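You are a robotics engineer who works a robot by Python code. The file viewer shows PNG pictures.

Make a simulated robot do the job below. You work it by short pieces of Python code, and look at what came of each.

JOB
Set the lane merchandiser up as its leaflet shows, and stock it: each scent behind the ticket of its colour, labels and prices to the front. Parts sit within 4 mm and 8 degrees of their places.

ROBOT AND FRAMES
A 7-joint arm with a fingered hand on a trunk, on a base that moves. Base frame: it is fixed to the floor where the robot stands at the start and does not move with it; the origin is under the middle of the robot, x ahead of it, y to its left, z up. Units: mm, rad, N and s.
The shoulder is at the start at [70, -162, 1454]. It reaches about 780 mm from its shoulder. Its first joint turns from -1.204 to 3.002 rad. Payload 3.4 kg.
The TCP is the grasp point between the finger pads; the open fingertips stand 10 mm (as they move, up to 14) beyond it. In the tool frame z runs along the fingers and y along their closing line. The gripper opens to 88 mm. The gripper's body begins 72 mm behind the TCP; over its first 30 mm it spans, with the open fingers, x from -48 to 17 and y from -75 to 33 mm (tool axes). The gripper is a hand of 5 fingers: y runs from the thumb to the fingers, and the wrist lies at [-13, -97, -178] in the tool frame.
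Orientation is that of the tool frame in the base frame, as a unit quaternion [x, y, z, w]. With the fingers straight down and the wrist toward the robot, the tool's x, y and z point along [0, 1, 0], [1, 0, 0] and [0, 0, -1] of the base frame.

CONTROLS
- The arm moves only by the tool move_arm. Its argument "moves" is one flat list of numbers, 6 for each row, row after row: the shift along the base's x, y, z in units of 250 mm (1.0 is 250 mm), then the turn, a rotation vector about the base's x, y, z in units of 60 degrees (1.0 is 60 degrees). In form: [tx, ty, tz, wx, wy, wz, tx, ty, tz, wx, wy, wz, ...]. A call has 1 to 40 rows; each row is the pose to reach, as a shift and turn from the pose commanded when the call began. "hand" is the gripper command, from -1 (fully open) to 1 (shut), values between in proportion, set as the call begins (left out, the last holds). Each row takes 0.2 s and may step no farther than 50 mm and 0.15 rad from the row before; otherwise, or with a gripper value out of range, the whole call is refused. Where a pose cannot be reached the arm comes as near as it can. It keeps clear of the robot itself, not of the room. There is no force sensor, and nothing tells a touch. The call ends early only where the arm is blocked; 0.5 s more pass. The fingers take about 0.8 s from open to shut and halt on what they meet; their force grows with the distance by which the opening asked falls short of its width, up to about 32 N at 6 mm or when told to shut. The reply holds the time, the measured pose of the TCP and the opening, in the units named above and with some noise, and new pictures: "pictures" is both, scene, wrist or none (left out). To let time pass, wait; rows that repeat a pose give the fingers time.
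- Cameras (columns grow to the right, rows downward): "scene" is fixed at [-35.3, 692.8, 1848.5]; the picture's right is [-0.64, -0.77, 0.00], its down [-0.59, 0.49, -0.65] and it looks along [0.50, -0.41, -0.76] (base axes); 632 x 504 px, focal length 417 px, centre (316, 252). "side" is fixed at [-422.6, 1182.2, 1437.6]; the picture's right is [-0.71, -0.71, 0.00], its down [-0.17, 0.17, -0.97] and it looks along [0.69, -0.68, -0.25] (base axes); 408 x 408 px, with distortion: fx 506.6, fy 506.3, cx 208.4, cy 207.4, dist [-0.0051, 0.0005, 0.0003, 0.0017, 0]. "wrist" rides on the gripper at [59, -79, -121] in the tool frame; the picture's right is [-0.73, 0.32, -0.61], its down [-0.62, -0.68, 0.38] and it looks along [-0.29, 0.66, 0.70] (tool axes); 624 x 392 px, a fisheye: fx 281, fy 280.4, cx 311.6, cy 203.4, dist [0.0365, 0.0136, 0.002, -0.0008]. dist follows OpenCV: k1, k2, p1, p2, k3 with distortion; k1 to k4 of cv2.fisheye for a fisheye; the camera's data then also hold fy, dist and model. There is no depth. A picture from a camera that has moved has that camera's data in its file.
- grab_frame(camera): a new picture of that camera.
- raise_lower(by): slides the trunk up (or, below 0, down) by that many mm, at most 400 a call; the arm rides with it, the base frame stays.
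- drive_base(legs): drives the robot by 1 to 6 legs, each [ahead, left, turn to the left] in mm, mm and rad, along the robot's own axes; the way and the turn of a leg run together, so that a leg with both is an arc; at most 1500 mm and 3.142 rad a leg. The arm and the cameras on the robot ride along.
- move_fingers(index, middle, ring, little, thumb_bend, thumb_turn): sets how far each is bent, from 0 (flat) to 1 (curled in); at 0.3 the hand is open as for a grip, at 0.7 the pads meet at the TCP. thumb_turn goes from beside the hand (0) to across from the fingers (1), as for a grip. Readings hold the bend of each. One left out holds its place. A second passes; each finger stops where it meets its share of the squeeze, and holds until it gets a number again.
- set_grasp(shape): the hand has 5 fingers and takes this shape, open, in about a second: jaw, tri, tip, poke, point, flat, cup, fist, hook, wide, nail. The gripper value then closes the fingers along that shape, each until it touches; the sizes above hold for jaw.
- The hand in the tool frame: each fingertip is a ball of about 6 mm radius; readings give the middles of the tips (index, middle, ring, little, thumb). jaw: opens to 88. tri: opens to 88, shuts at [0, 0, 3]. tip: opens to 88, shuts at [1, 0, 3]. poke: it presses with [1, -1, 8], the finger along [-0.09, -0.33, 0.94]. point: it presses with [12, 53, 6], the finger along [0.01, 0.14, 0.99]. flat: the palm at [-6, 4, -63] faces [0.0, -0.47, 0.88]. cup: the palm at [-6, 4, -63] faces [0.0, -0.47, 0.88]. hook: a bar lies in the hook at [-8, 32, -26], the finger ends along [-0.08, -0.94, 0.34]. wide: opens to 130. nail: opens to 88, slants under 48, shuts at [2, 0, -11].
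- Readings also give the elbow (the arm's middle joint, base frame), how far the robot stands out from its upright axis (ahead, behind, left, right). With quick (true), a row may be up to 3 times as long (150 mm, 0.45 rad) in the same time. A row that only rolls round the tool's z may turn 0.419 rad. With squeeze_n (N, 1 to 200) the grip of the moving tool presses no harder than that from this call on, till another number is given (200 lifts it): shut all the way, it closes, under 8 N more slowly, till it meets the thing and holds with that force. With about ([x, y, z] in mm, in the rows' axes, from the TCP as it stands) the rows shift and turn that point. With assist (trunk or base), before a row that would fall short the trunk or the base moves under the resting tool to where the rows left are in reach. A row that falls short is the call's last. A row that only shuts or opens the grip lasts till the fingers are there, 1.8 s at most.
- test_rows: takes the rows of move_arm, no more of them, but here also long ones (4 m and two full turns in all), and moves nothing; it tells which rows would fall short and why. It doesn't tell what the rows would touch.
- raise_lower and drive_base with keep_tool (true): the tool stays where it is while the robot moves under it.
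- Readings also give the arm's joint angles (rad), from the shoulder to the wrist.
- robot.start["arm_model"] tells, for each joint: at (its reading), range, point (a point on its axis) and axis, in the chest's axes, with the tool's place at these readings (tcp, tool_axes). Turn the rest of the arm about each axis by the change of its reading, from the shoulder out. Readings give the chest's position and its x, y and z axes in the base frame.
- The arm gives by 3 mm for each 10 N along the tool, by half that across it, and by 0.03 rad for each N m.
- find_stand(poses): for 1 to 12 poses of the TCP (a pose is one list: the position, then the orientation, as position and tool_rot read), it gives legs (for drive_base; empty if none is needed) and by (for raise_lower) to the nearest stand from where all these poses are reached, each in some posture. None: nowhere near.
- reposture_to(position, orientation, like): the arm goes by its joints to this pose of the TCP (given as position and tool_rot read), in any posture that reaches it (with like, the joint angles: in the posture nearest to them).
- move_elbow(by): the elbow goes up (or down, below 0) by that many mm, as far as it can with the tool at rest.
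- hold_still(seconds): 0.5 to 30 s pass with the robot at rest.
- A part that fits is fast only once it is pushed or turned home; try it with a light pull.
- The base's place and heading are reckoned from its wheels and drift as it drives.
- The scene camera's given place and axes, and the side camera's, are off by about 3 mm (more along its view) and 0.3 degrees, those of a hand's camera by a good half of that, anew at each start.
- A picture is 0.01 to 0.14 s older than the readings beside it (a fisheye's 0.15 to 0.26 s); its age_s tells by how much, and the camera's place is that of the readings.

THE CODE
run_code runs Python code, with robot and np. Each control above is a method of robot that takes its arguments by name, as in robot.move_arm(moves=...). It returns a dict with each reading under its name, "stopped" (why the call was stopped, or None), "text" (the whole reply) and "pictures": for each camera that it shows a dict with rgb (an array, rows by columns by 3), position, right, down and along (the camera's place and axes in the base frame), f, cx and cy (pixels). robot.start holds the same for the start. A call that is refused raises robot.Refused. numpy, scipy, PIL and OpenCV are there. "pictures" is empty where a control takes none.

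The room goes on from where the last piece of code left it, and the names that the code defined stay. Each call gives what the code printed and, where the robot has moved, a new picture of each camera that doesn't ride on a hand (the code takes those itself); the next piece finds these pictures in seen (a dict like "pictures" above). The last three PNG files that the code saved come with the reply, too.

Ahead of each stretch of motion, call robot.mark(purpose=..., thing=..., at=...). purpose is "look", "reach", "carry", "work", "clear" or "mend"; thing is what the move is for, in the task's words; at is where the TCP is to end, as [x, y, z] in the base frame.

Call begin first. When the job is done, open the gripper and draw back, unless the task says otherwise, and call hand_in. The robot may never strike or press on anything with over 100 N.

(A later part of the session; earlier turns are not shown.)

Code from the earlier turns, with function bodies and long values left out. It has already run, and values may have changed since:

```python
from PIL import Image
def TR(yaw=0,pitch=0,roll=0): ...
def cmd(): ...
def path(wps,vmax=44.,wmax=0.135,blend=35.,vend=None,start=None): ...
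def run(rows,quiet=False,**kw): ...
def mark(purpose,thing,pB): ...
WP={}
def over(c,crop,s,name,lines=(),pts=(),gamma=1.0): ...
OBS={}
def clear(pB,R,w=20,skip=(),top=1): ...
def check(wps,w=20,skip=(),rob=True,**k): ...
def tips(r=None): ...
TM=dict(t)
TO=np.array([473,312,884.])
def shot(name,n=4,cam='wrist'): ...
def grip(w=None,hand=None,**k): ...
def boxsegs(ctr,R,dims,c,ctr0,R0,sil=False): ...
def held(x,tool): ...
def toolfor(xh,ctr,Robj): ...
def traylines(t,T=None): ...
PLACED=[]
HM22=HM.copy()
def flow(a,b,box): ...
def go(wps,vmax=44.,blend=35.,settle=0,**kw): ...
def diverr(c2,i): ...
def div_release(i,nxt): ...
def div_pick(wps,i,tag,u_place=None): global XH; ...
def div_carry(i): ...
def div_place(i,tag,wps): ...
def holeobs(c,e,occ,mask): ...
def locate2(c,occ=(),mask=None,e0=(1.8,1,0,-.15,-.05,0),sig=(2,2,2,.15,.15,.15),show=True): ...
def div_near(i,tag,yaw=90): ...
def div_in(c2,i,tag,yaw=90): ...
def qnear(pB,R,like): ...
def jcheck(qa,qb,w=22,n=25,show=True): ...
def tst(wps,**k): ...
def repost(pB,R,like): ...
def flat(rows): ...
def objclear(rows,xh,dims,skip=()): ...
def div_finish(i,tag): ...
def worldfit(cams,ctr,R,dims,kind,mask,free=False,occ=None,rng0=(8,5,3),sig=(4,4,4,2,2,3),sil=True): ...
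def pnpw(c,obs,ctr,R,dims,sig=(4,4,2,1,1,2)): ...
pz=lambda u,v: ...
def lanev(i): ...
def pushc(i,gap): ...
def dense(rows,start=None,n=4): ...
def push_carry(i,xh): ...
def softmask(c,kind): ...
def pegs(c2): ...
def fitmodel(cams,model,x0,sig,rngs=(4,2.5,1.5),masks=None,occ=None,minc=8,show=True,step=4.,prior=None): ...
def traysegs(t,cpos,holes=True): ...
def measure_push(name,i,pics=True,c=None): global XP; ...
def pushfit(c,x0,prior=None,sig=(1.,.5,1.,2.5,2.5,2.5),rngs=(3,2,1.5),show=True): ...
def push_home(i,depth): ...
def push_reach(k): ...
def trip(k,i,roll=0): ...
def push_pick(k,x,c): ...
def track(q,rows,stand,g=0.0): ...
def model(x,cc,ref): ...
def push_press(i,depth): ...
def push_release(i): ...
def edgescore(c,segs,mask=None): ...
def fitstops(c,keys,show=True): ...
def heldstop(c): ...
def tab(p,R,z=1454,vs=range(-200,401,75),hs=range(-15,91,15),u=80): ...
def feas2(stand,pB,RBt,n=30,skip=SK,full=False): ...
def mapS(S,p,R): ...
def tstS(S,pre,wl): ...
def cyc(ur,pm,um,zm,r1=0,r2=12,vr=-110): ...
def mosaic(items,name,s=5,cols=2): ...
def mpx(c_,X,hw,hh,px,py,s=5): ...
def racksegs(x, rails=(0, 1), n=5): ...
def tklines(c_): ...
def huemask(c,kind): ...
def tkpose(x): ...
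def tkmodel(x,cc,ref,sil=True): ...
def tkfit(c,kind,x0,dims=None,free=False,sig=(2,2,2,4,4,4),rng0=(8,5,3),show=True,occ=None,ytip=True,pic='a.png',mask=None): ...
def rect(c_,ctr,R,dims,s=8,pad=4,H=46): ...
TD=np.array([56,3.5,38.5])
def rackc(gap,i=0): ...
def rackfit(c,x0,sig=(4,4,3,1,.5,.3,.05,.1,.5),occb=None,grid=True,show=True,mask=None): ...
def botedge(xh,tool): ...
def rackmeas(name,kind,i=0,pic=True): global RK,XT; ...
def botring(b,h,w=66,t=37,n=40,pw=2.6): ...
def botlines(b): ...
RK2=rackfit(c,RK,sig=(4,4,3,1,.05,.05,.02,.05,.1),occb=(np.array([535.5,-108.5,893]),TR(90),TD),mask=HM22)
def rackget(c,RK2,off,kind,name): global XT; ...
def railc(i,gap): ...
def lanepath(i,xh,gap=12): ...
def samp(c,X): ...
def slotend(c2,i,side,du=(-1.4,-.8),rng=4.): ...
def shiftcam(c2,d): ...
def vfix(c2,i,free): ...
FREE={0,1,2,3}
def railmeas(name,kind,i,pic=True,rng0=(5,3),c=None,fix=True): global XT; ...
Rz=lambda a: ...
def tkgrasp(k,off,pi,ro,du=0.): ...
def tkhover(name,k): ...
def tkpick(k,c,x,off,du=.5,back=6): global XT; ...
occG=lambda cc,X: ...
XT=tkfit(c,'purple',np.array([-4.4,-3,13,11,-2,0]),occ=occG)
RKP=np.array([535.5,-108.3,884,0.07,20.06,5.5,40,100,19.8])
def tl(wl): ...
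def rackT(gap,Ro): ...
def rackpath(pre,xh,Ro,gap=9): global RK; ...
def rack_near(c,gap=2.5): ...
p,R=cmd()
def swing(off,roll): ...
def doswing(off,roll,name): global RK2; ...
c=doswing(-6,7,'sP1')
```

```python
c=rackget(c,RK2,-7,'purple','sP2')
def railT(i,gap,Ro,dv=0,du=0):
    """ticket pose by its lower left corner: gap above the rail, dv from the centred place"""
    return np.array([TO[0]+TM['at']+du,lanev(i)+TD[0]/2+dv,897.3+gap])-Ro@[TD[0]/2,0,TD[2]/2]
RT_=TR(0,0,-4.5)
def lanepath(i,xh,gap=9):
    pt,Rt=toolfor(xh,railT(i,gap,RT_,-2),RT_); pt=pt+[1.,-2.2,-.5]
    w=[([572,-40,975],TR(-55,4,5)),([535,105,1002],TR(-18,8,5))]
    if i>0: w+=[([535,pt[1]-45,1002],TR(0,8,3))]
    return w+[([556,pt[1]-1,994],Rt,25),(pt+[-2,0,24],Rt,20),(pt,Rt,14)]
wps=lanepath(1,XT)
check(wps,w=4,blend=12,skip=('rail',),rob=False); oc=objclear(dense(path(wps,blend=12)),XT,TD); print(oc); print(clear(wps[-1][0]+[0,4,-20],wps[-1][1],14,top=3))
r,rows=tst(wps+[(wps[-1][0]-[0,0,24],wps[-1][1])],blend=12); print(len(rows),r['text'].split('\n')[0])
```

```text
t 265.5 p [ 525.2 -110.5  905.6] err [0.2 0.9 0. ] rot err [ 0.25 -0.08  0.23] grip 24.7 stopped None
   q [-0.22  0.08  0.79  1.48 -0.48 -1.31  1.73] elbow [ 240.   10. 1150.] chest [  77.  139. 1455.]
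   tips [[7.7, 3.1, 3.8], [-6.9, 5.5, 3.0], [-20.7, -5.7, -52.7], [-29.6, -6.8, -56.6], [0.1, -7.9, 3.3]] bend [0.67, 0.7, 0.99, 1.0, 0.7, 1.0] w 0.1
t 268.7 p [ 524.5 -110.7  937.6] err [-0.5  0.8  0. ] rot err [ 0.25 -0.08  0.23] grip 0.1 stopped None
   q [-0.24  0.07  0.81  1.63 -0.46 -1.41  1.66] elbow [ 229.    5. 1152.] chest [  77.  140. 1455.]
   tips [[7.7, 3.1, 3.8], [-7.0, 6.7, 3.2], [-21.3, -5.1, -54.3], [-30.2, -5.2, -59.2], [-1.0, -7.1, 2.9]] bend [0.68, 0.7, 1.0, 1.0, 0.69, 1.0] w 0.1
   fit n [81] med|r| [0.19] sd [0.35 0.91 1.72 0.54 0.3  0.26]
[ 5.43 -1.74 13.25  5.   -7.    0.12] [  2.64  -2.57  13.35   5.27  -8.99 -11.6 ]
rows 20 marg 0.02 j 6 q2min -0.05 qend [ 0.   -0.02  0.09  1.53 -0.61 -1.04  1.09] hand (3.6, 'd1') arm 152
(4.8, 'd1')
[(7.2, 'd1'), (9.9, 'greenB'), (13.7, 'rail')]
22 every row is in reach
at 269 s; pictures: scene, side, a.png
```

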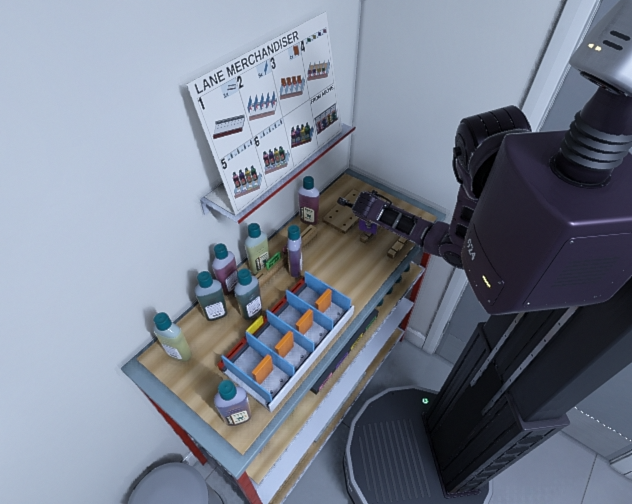

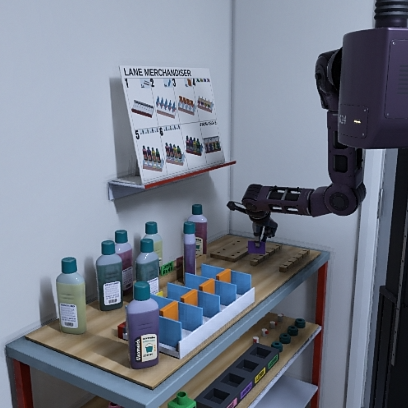

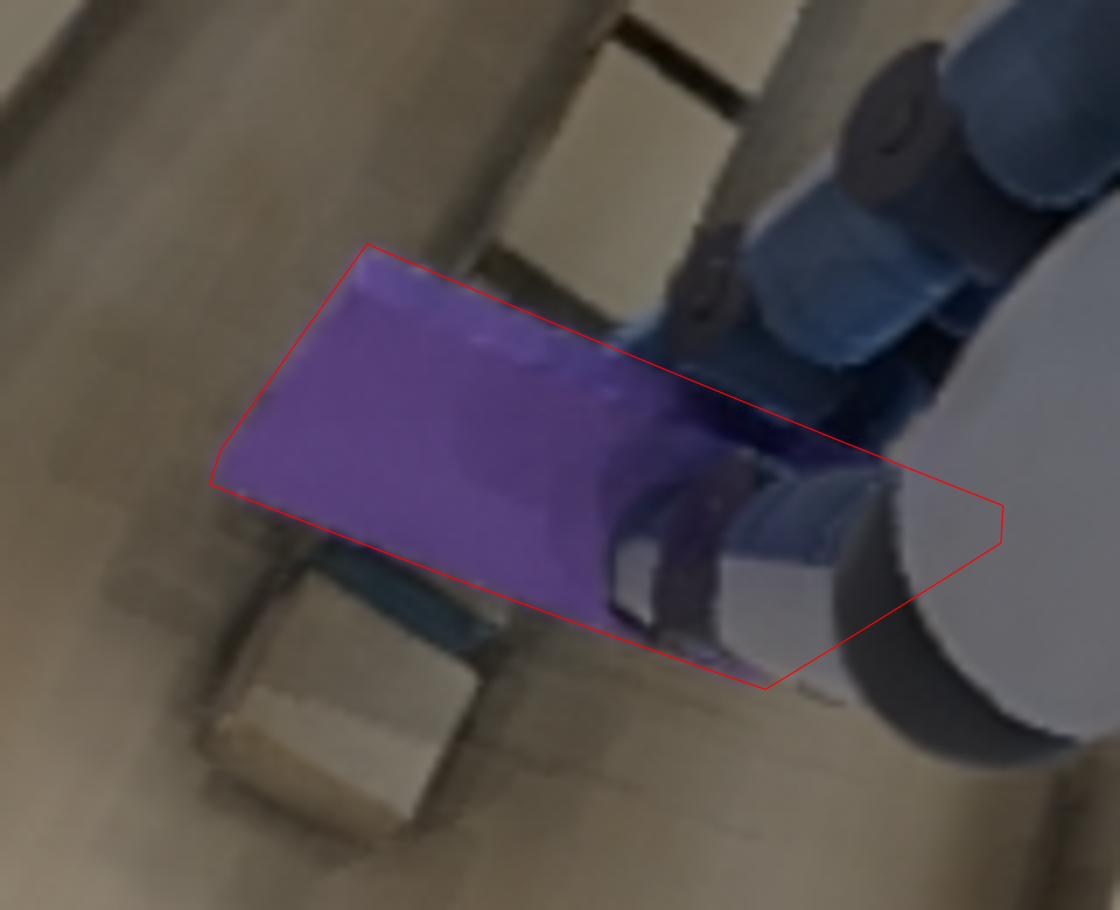

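```python
def handsph(w=20):
    t=w/88; S=[]
    def seg(a,b,r0,r1,n):
        for s in np.linspace(0,1,n): S.append(list(np.array(a)*(1-s)+np.array(b)*s)+[r0*(1-s)+r1*s])
    for x,dz in ((7,0),(-8,0),(-23,-3),(-37,-12)):
        mcp=(x,22,-62)
        if x>-10: tip=(x,6+44*t,3+dz); pip=(x,19+21*t,-26); seg(tip,pip,6.5,9.5,4)
        else: pip=(x,16,-21+dz); dip=(x+2,-7,-29+dz); seg(dip,pip,8,9.5,3); seg(dip,(x+4,-5,-52+dz*.6),8,6.5,3)
        seg(pip,mcp,9.5,12,4); seg(mcp,(x*.6-5,-35,-103),13,20,5)
    mp=(2,-20-15*t,-40); seg((0,-6.5-44*t,2),mp,6.5,10,5); seg(mp,(2,-18,-72),11,16,4)
    seg((-13,-45,-108),(-13,-70,-142),36,39,3); S.append([-13,-97,-178,50]); S.append([66,-89,-132,22]); S.append([40,-85,-138,16])
    return np.array(S)
XT[:3]=[3.4,-2.3,13.3]
def lanepath(i,xh,gap=9):
    pt,Rt=toolfor(xh,railT(i,gap,RT_,-1.5),RT_); pt=pt+[1.,-2.,-.5]
    w=[([572,-40,975],TR(-55,4,5)),([535,105,1002],TR(-18,8,5))]
    if i>0: w+=[([535,pt[1]-45,1002],TR(0,8,3))]
    return w+[([556,pt[1],996],Rt,25),(pt+[-1,0,28],Rt,20),(pt,Rt,14)]
wps=lanepath(1,XT)
check(wps,w=4,blend=12,skip=('rail',),rob=False); oc=objclear(dense(path(wps,blend=12)),XT,TD); print(oc); print(clear(wps[-1][0]+[0,4,-20],wps[-1][1],14,top=3)); assert oc[0]>5
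r,rows=tst(wps+[(wps[-1][0]-[0,0,24],wps[-1][1])],blend=12); print(len(rows),r['text'].split('\n')[0]); assert r['text'].startswith('every')
mark('carry','ticket',wps[-1][0]-[0,0,19])
r=go(wps,blend=12,settle=2); tips()
c2=railmeas('tP1','purple',1,rng0=(8,5,3))
```

```text
rows 21 marg 0.02 j 6 q2min -0.05 qend [-0.   -0.02  0.08  1.53 -0.61 -1.04  1.1 ] hand (13.4, 'greenB') arm 152
(6.2, 'd1')
[(-0.2, 'd1'), (9.5, 'greenB'), (13.6, 'rail')]
22 every row is in reach
t 273.4 p [573.7 266.9 940.6] err [-0.2  0.6  0.3] rot err [-0.1  -0.01  0.02] grip 0.1 stopped None
   q [ 0.    0.16 -0.13  1.54 -0.51 -1.16  1.29] elbow [ 290.   64. 1147.] chest [  78.  140. 1453.]
   tips [[7.7, 3.1, 3.8], [-8.4, 6.7, 3.0], [-20.4, -4.7, -55.0], [-30.5, -4.9, -60.3], [-1.0, -7.1, 2.9]] bend [0.68, 0.7, 1.0, 1.0, 0.7, 1.0] w 0.1
   slot ends [(0.0, 49)]
   XT [  2.76  -2.36  13.31   5.95  -8.69 -11.16] e [-0.75 -2.27 -0.18  0.07 -0.1  -0.13] 
   edge [-0.43 26.83  9.65] [-0.59 -1.1  11.67] [ -0.74 -29.02  13.7 ] lean [-0.9 -4.1] tool-cmd [-1.05  2.82  1.06] clear (12.7, 'greenB')
at 273 s; pictures: scene, side, a.png
```

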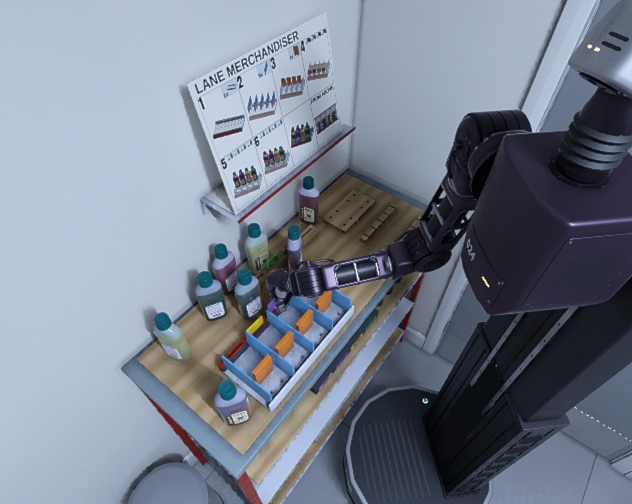

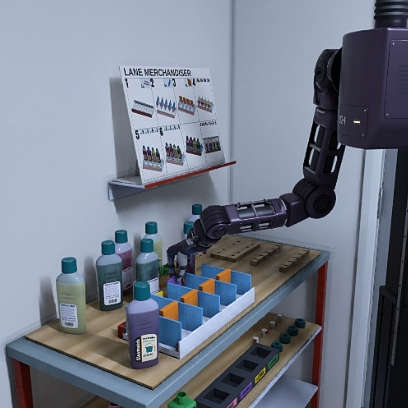

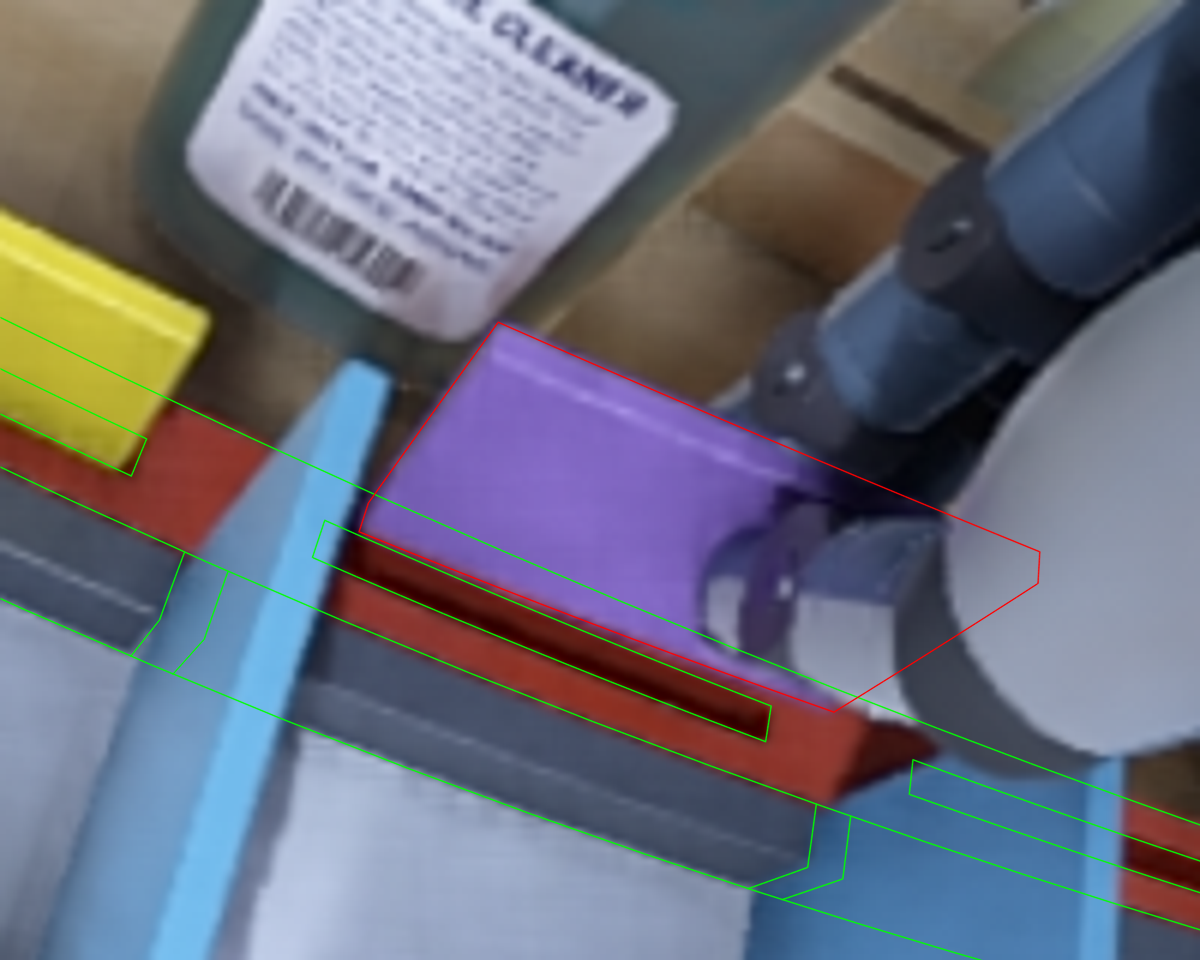

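```python
p,R=cmd(); e=c2['err']; q=p+[-e[1,0]*.8,0,-(e[0,2]-1.5)]
go([(q+[0,0,2],R,6),(q,R,4)],blend=1,settle=2,quiet=True); tips()
c2=railmeas('tP2','purple',1,rng0=(3,))
```

```text
tips [[5.6, 2.4, 4.3], [-8.4, 6.7, 3.0], [-20.4, -4.7, -55.0], [-30.5, -4.9, -60.3], [-1.0, -7.1, 2.9]] bend [0.68, 0.7, 1.0, 1.0, 0.7, 1.0] w 0.1
   slot ends [(-0.79, 41)]
   XT [  2.45  -2.8   13.35   4.54  -8.14 -12.2 ] e [-0.32 -2.31 -0.47 -0.06 -0.12 -0.02] 
   edge [-1.52 26.9   2.03] [-1.2  -1.04  3.84] [ -0.89 -28.98   5.65] lean [ 0.6 -3.7] tool-cmd [-2.15  2.93  1.48] clear (8.5, 'd1')
at 274 s; pictures: scene, side, a.png
```

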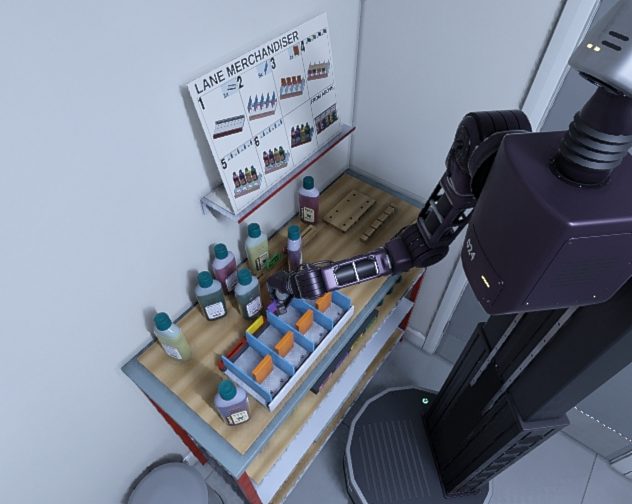

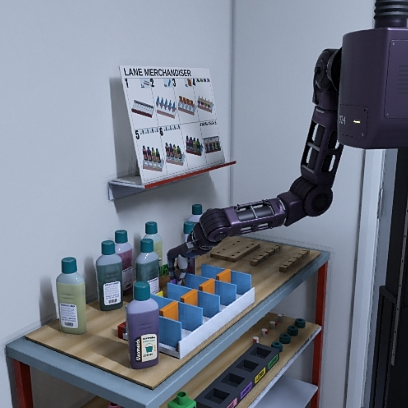

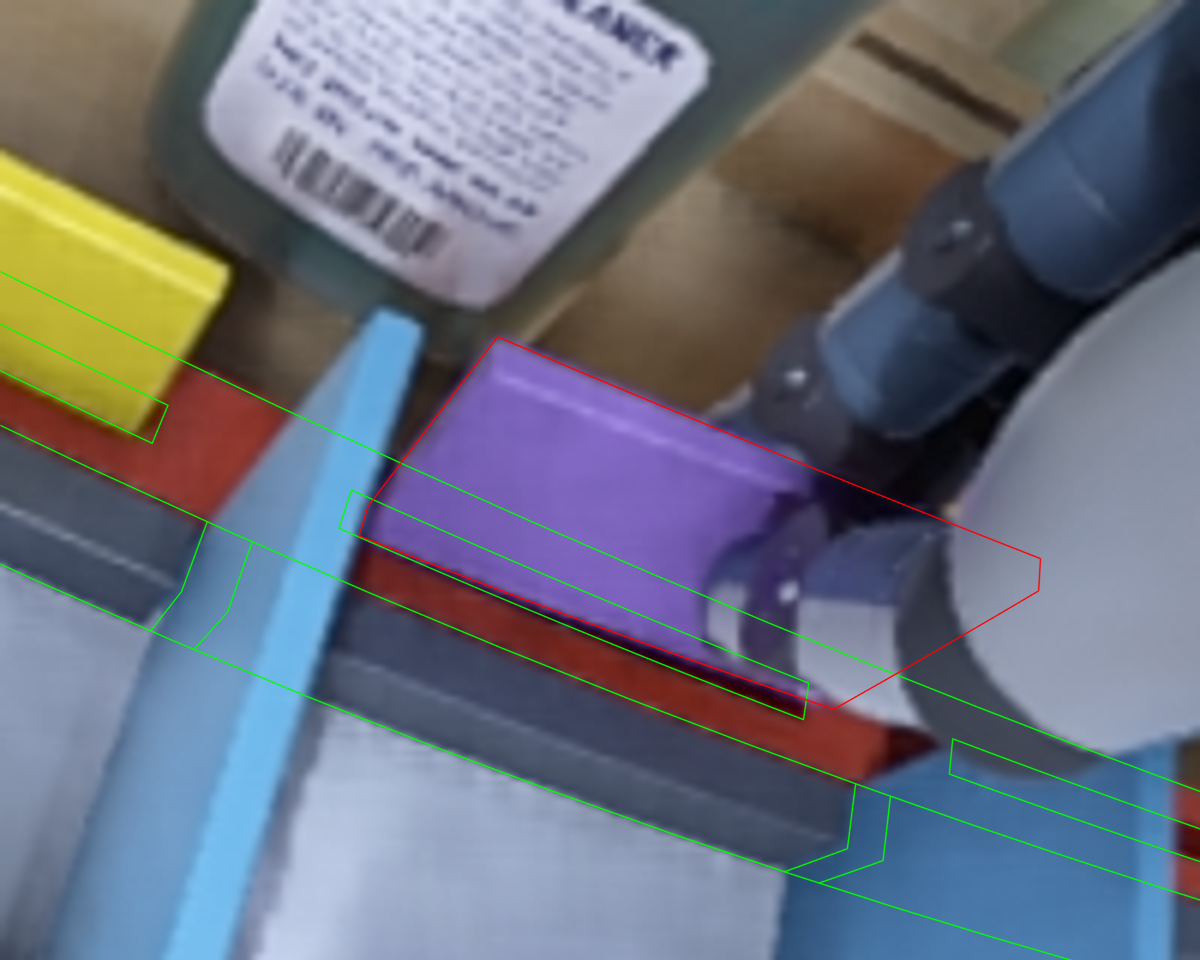

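```python
p,R=cmd(); p=p+[1.5,.3,0]
mark('work','ticket',p+[0,1.5,-13])
run([(p-[0,0,d_],R) for d_ in (0,1.5,3.2,4.2,4.2)],quiet=True); tips()
c2=railmeas('tP3','purple',1,rng0=(3,))
```

```text
tips [[5.6, 2.4, 4.3], [-8.4, 6.7, 3.0], [-20.4, -4.7, -55.0], [-30.5, -4.9, -60.3], [-1.0, -7.1, 2.9]] bend [0.68, 0.7, 1.0, 1.0, 0.7, 1.0] w 0.1
   slot ends [(-0.43, 42)]
   XT [  2.23  -1.86  12.88   2.71  -8.03 -12.98] e [ 0.17 -3.04 -1.09 -0.02 -0.12  0.08] 
   edge [ 2.19 26.57 -0.86] [ 2.85 -1.36  1.02] [  3.51 -29.29   2.9 ] lean [ 2.5 -3.8] tool-cmd [-1.06  2.77  2.32] clear (7.0, 'd1')
at 275 s; pictures: scene, side, a.png
```

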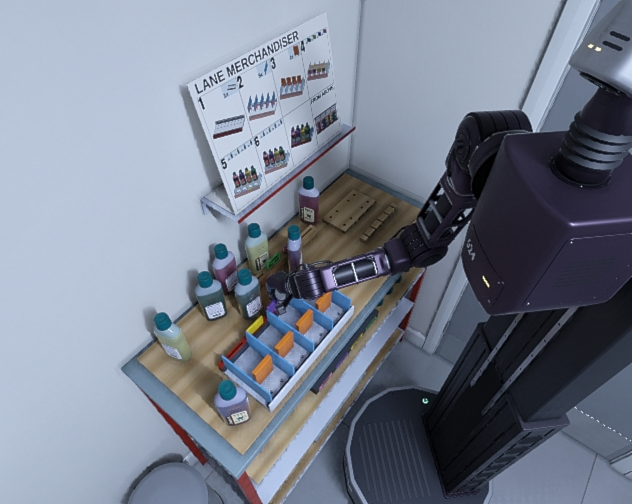

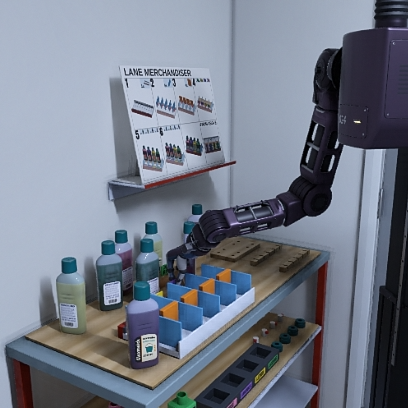

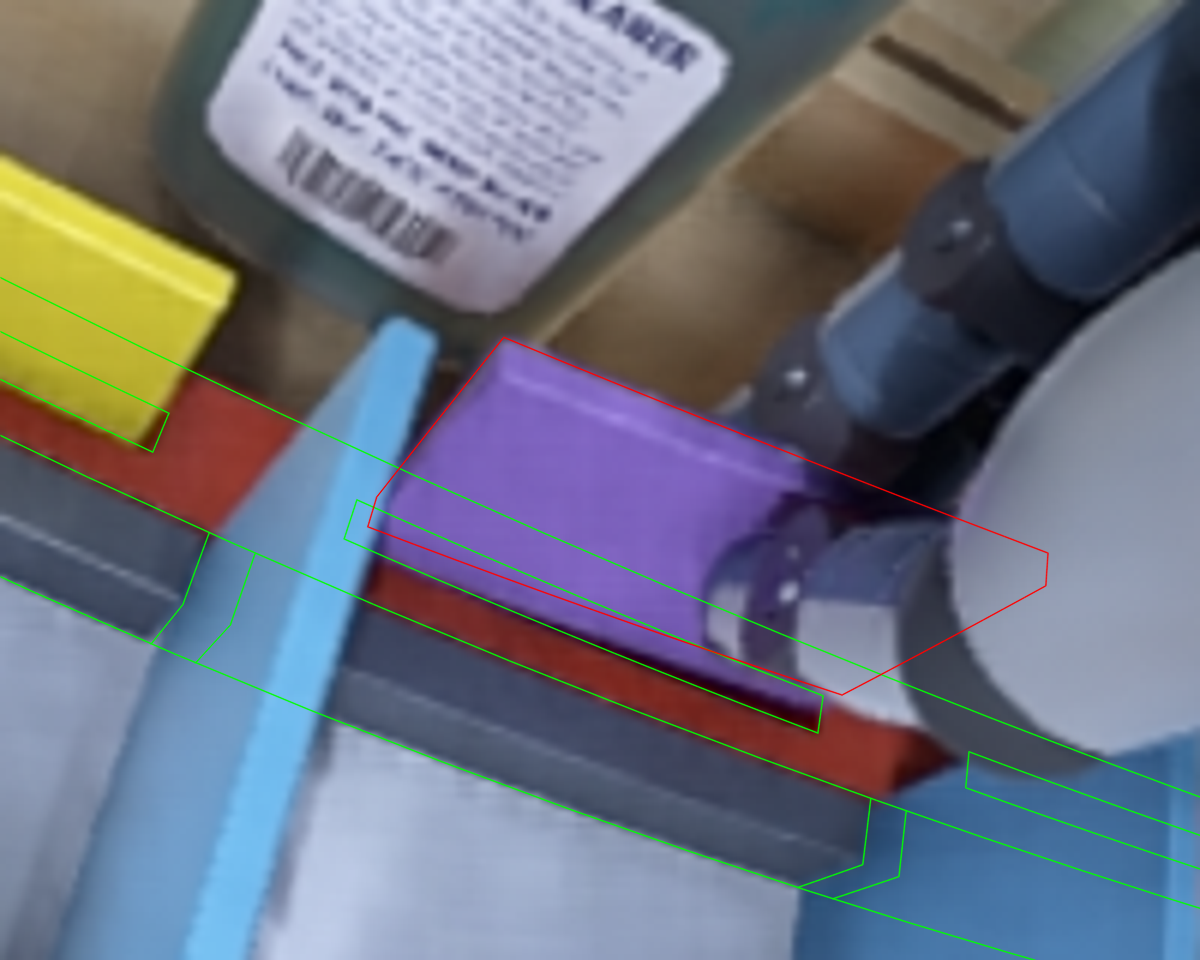

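```python
XT=np.array([2.45,-3.3,13.,8,-8.1,-12.2])
c2=railmeas('tP3','purple',1,rng0=(3,),c=WP['tP3'],pic=False)
ims=[]
for n in ('tP2L','tP3L'):
    cc=WP[n]; ims.append(over(cc,(220,240,320,300),12,'tmp.jpg',lines=traylines(TM)[:4],gamma=.7))
Image.fromarray(np.vstack(ims)).save('a.png')
```

```text
slot ends [(-0.43, 42)]
   XT [  2.48  -3.39  12.77   7.1   -7.11 -13.27] e [ 0.2  -2.98 -1.07 -0.03 -0.11  0.08] 
   edge [-1.01 27.53 -0.22] [-0.04 -0.43  0.98] [  0.93 -28.38   2.18] lean [-1.7 -2.5] tool-cmd [-1.07  2.73  2.3 ] clear (6.9, 'd1')
at 275 s; pictures: a.png
```

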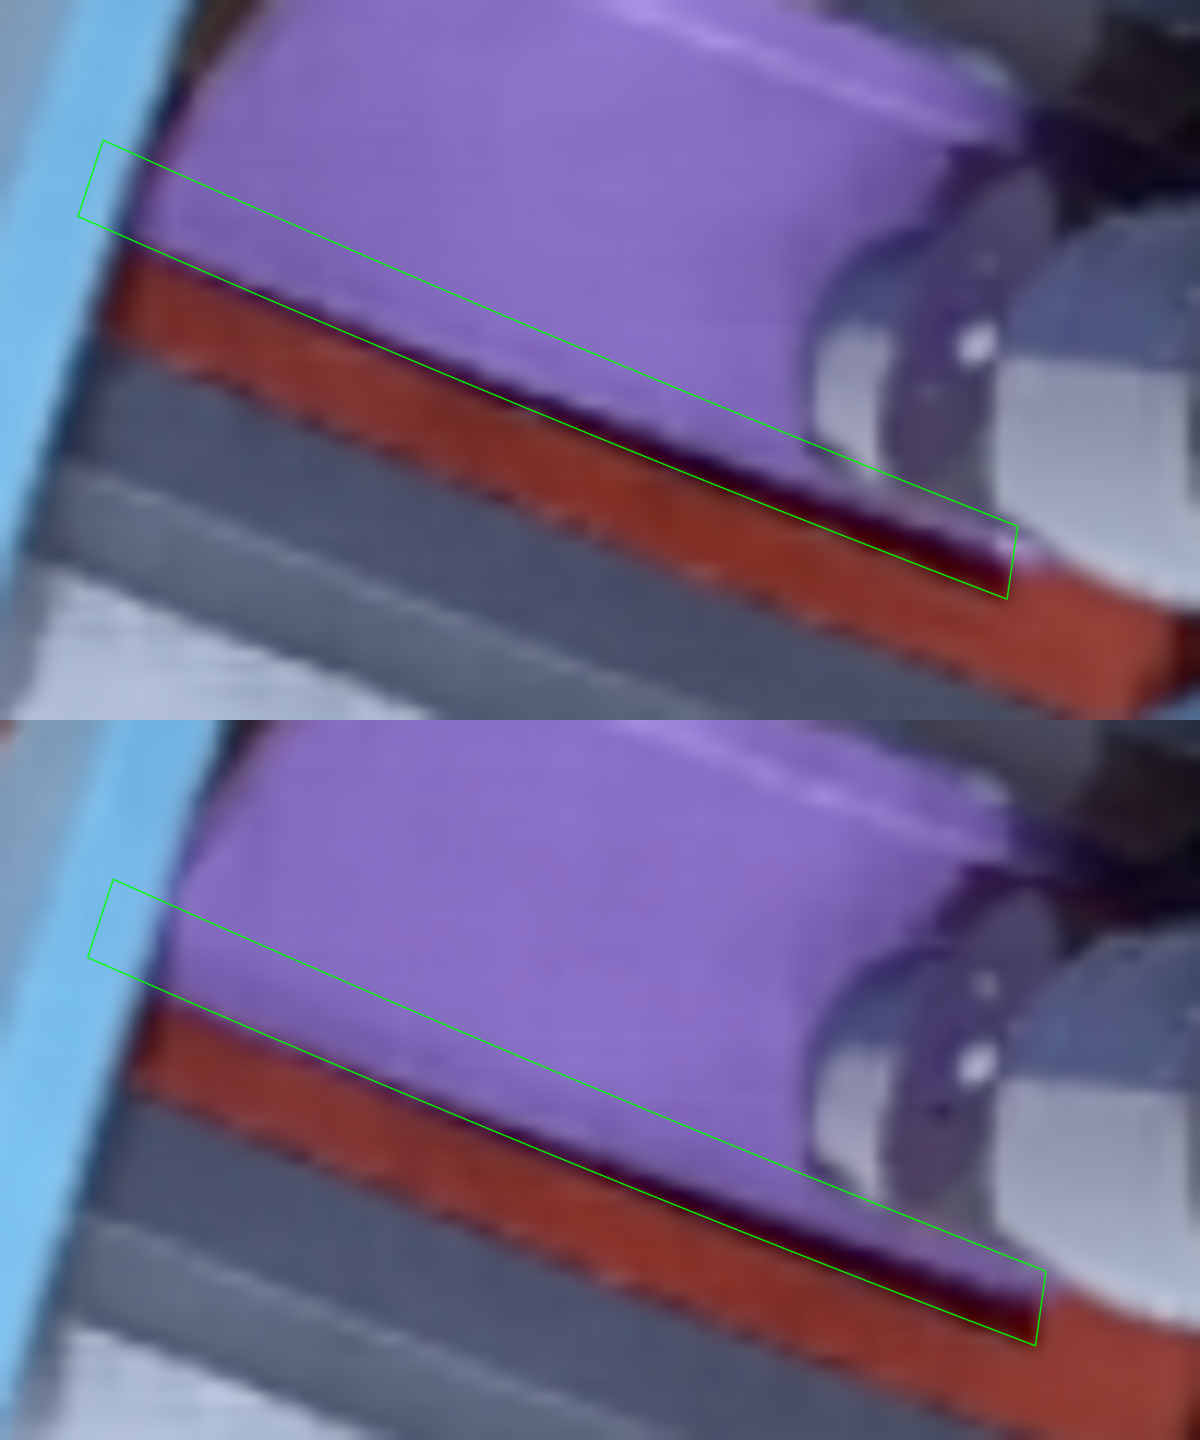

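```python
p,R=cmd()
mark('mend','ticket',p+[0,1,-10])
run([(p+[0,0,2],R),(p+[-.3,0,3.5],Rz(-1.2)@R),(p+[-.3,0,3.5],Rz(-1.2)@R)],quiet=True); tips()
XT[3]=5.5;XT[1]=-2.9
c2=railmeas('tP4','purple',1,rng0=(3,))
```

```text
tips [[5.6, 2.4, 4.3], [-8.4, 6.7, 3.0], [-20.4, -4.7, -55.0], [-30.5, -4.9, -60.3], [-1.0, -7.1, 2.9]] bend [0.69, 0.69, 1.0, 1.0, 0.7, 1.0] w 0.1
   slot ends [(-0.3, 34)]
   XT [  2.51  -3.46  12.92   6.51  -6.99 -13.79] e [ 0.47 -1.86 -0.11  0.21 -0.22 -0.57] 
   edge [-0.87 27.09  0.97] [ 0.11 -0.87  2.23] [  1.09 -28.82   3.49] lean [-1.4 -2.6] tool-cmd [-0.68  2.29  0.22] clear (7.8, 'd1')
at 276 s; pictures: scene, side, a.png
```

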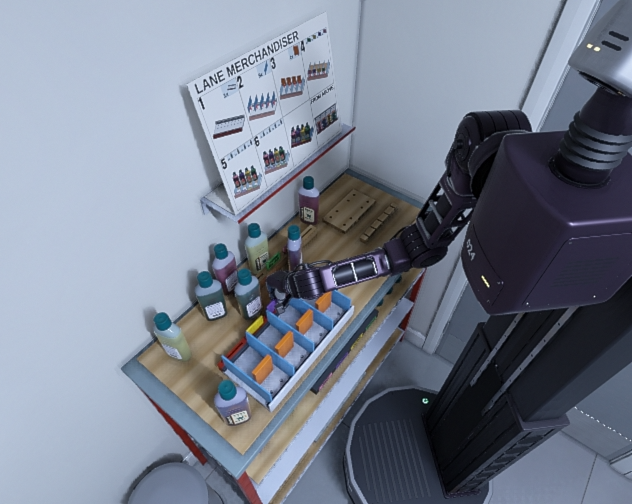

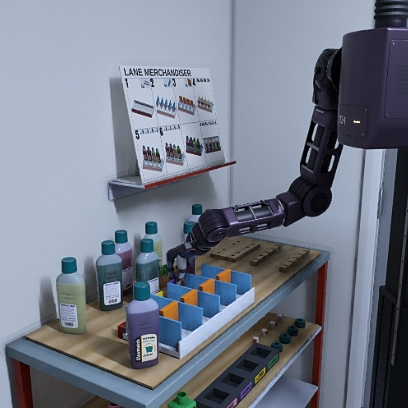

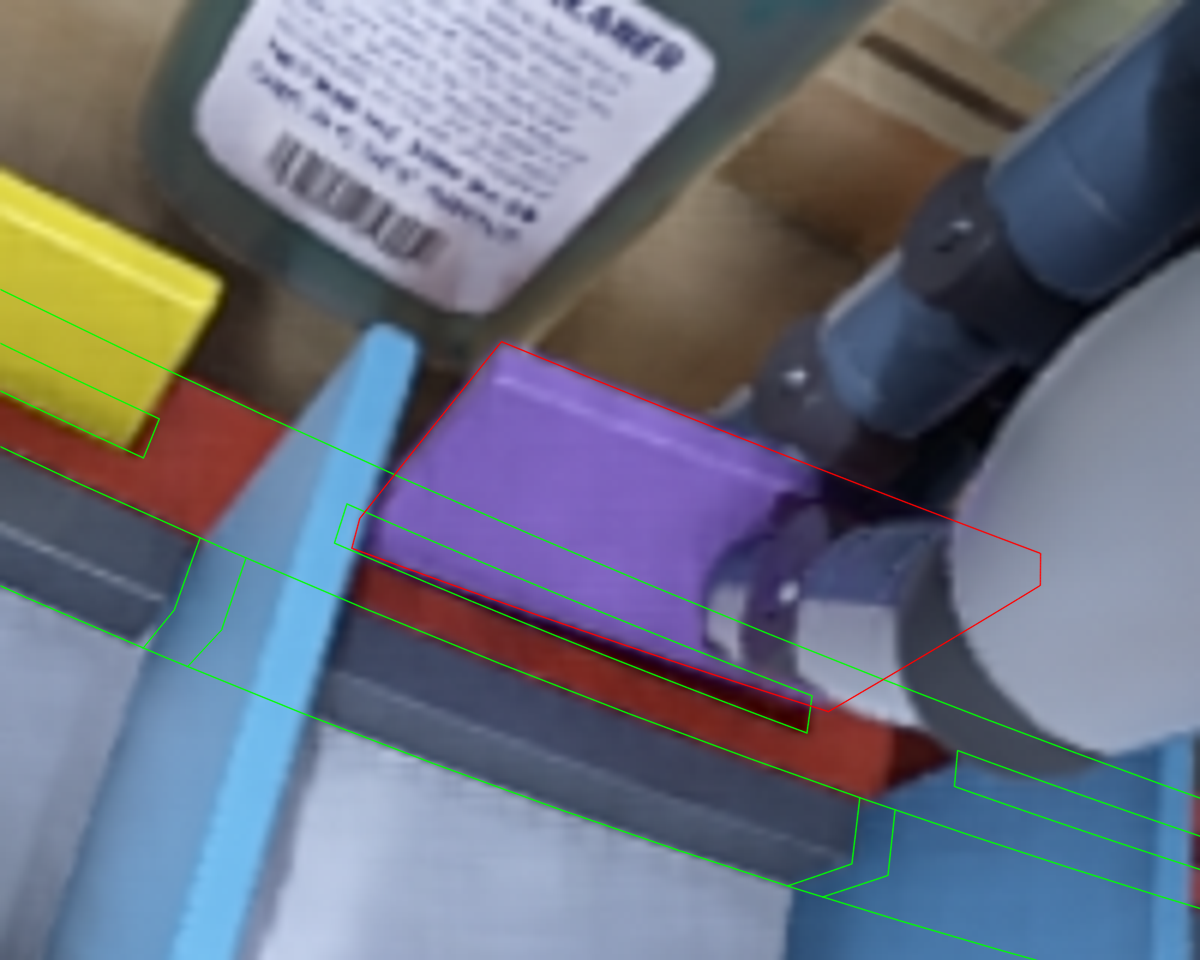

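```python
p,R=cmd()
run([(p+[-1.3,.2,0],Rz(-1.3)@R)]*2,quiet=True); tips()
c2=railmeas('tP5','purple',1,rng0=(3,),pic=False)
ims=[]
for n in ('tP4L','tP5L'):
    cc=WP[n]; ims.append(over(cc,(220,240,320,300),12,'tmp.jpg',lines=traylines(TM)[:4],gamma=.7))
Image.fromarray(np.vstack(ims)).save('a.png')
```

```text
tips [[7.2, 2.6, 3.8], [-8.4, 6.7, 3.0], [-20.4, -4.7, -55.0], [-30.5, -4.9, -60.3], [-1.0, -7.1, 2.9]] bend [0.68, 0.69, 1.0, 1.0, 0.7, 1.0] w 0.1
   slot ends [(-0.65, 32)]
   XT [  3.25  -3.45  12.94   7.11  -5.05 -14.74] e [ 0.28 -2.24 -0.92 -0.02 -0.08 -0.04] 
   edge [-1.11 29.51  2.06] [-0.66  1.51  2.27] [ -0.21 -26.48   2.49] lean [-1.6 -0.5] tool-cmd [-0.43  2.95  0.22] clear (7.5, 'd1')
at 277 s; pictures: scene, side, a.png
```

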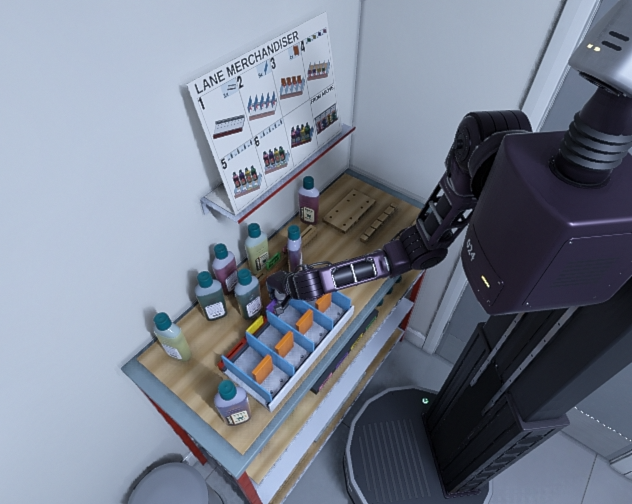

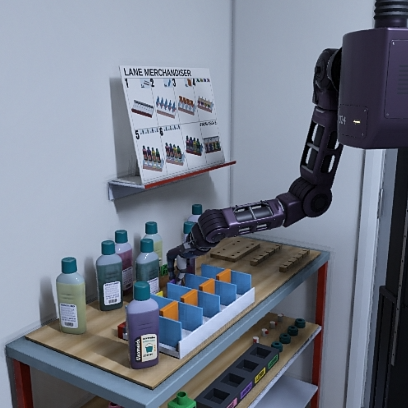

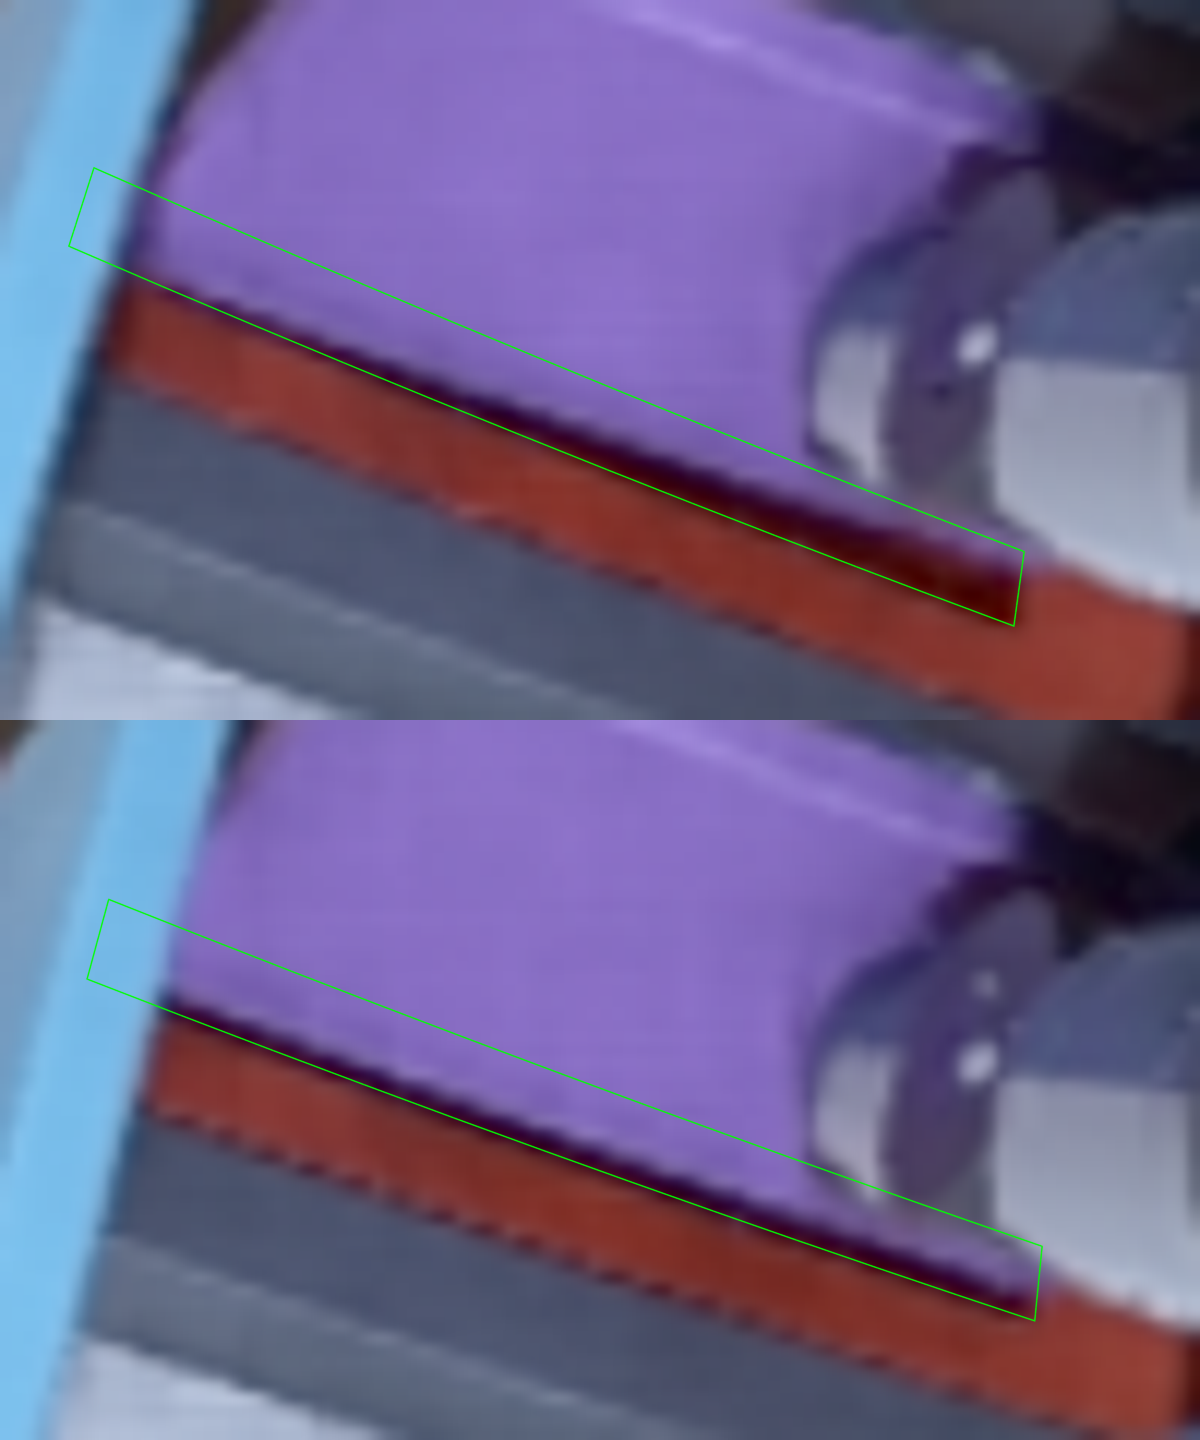

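```python
p,R=cmd()
mark('work','ticket',p+[0,0,-11])
run([(p-[0,0,d_],R) for d_ in (2,3.5,5,6,6)],quiet=True); tips()
c2=railmeas('tP6','purple',1,rng0=(3,))
ims=[]
for n in ('tP5L','tP6L'):
    cc=WP[n]; ims.append(over(cc,(220,215,320,300),8,'tmp.jpg',lines=traylines(TM)[:4],gamma=.7))
Image.fromarray(np.hstack(ims)).save('b.png')
```

```text
tips [[7.2, 2.6, 3.8], [-7.5, 7.2, 4.7], [-20.4, -4.7, -55.0], [-30.5, -4.9, -60.3], [-1.0, -7.1, 2.9]] bend [0.68, 0.69, 1.0, 1.0, 0.7, 1.0] w 0.1
   slot ends [(2.14, 22)]
   XT [  2.37  -2.55  12.43   3.88  -7.91 -12.38] e [-0.04 -2.6  -0.38 -0.1  -0.12 -0.07] 
   edge [ 1.41 24.62 -4.49] [ 0.62 -3.32 -2.78] [ -0.17 -31.26  -1.08] lean [ 0.9 -3.5] tool-cmd [-0.59  0.23  0.63] clear (2.0, 'd1')
at 278 s; pictures: scene, side, a.png, b.png
```

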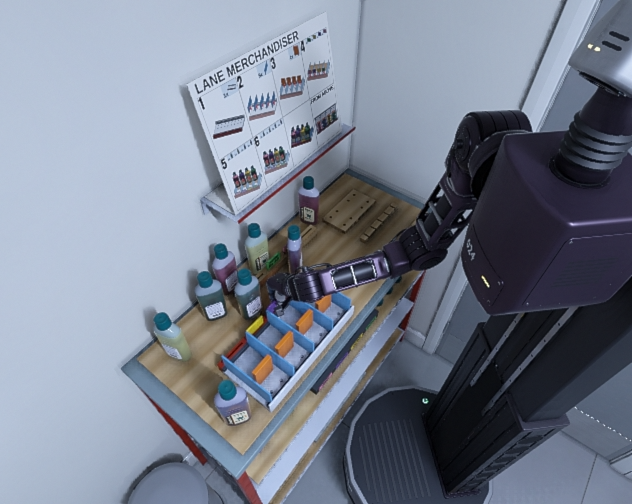

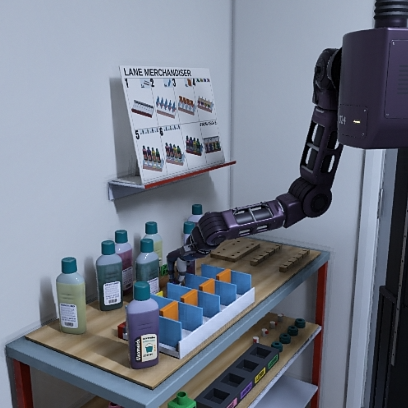

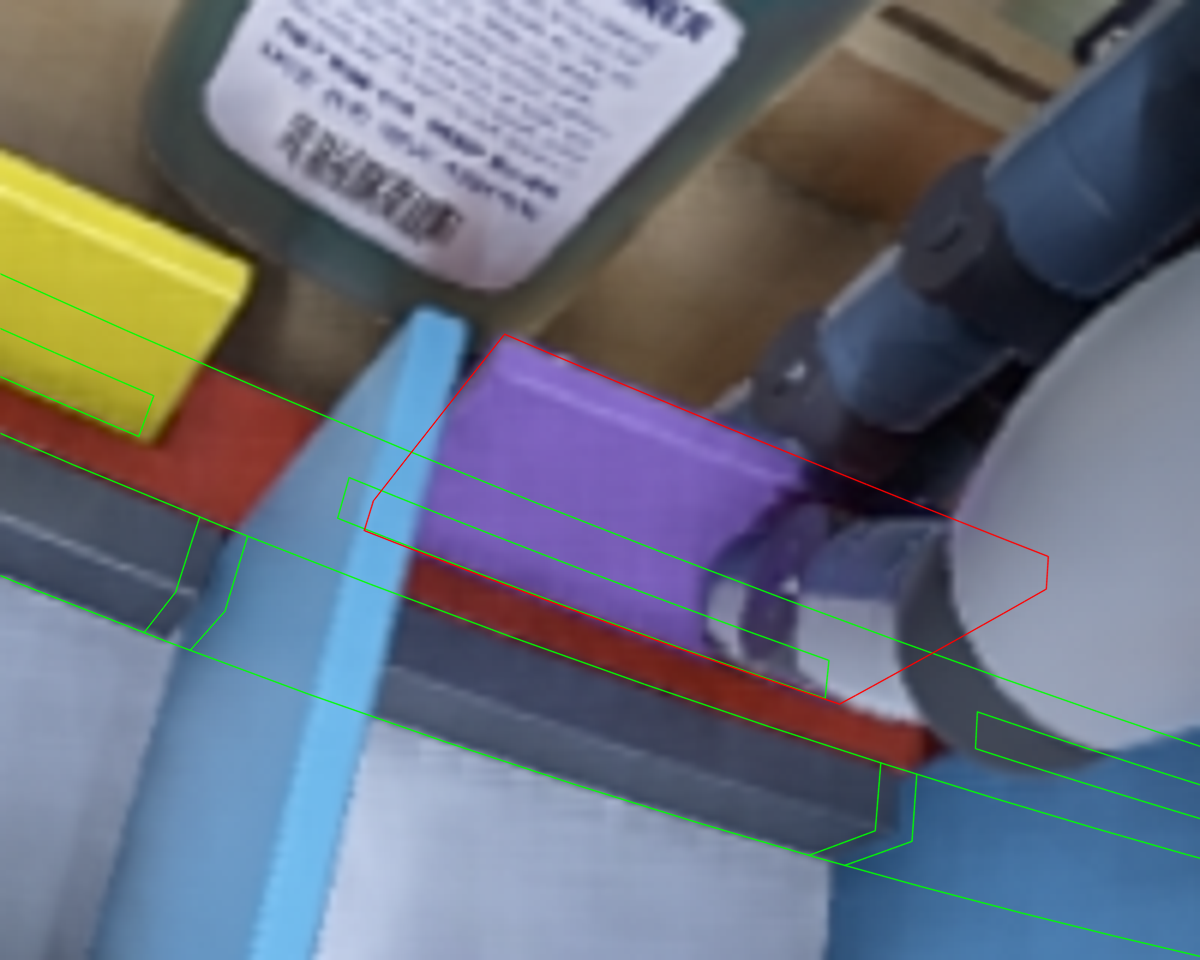

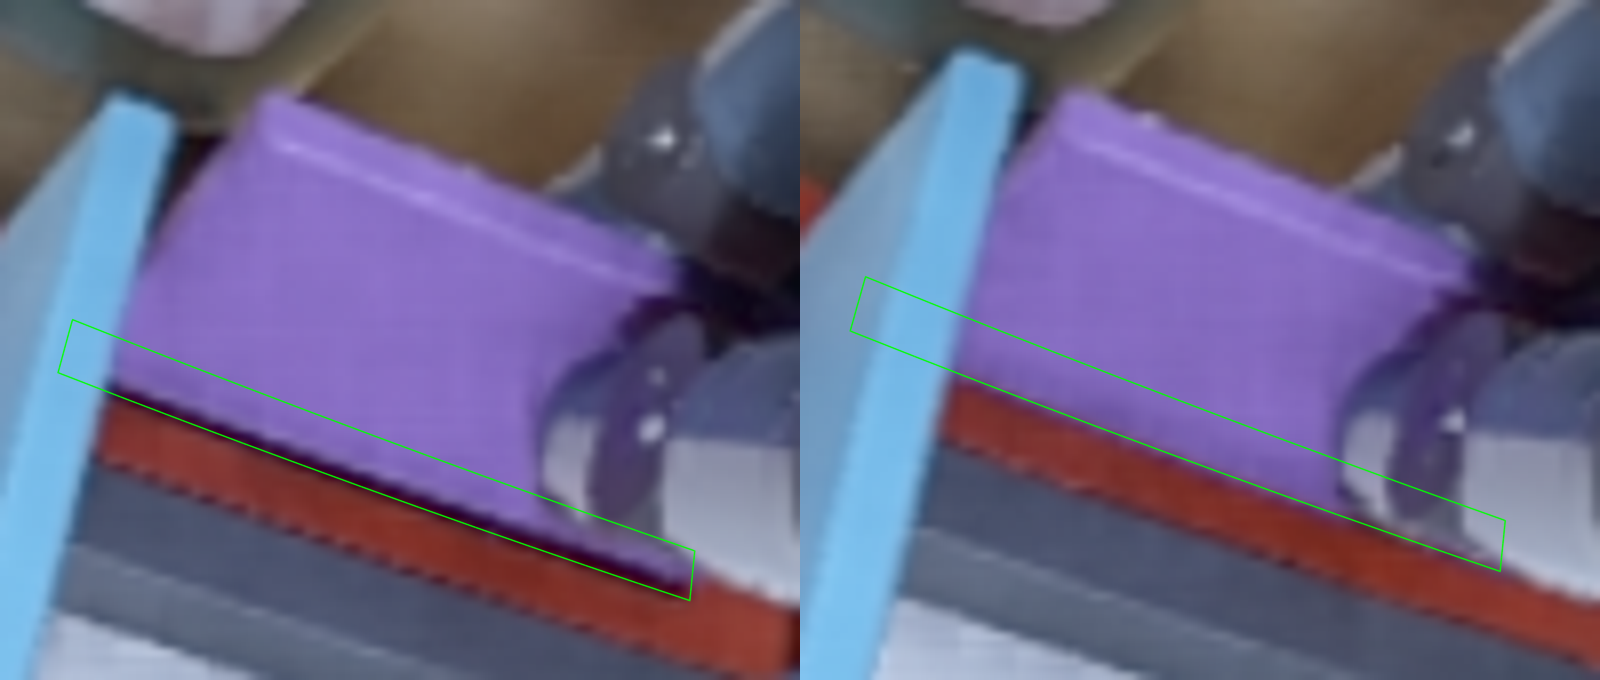

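```python
def tkhome(i,name,depth,kind):
    p,R=cmd()
    run([(p-[0,0,d_],R) for d_ in (min(2.5,depth),min(5,depth),depth,depth)]); tips()
    mark('clear','ticket',p+[-8,0,45]); grip(16)
    c=shot(name,4); c10=locate2(c,[held(XT,c['tool'])+(TD,)],mask=HM22,e0=(0,-2.5,-1,-.05,-.08,0),show=False); ctr=railc(i,-10); print(c10['tool'][0])
    over(c10,(200,170,370,330),6,'a.png',lines=traylines(TM)+[([a,b],(255,0,0)) for a,b in boxsegs(ctr,TR(0),TD,c10,ctr,TR(0),True)],gamma=.8)
    FREE.discard(i); PLACED.append((ctr,TR(0),TD)); OBS['r%d'%i]=((571,lanev(i)-28,897),(575,lanev(i)+28,926))
tkhome(1,'tP7',6.5,'purple')
```

```text
t 279.0 p [573.7 266.2 918.9] err [-0.6 -0.6 -0.1] rot err [0.06 0.23 0.1 ] grip 0.1 stopped None
   q [ 0.04  0.2  -0.22  1.42 -0.51 -1.15  1.44] elbow [ 308.   66. 1154.] chest [  78.  139. 1455.]
   tips [[7.2, 2.6, 3.8], [-7.5, 7.2, 4.7], [-20.4, -4.7, -55.0], [-30.5, -4.9, -60.3], [-0.8, -6.7, 3.7]] bend [0.68, 0.69, 1.0, 1.0, 0.7, 1.0] w 0.1
   tips [[7.3, 15.3, 3.5], [-7.6, 13.9, 3.8], [-20.9, -6.5, -49.3], [-29.3, -6.5, -53.3], [-0.1, -14.8, 2.3]] bend [0.62, 0.63, 0.97, 0.97, 0.62, 1.0] w 17.5
[574.06 269.8  918.39]
at 280 s; pictures: scene, side, a.png
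```

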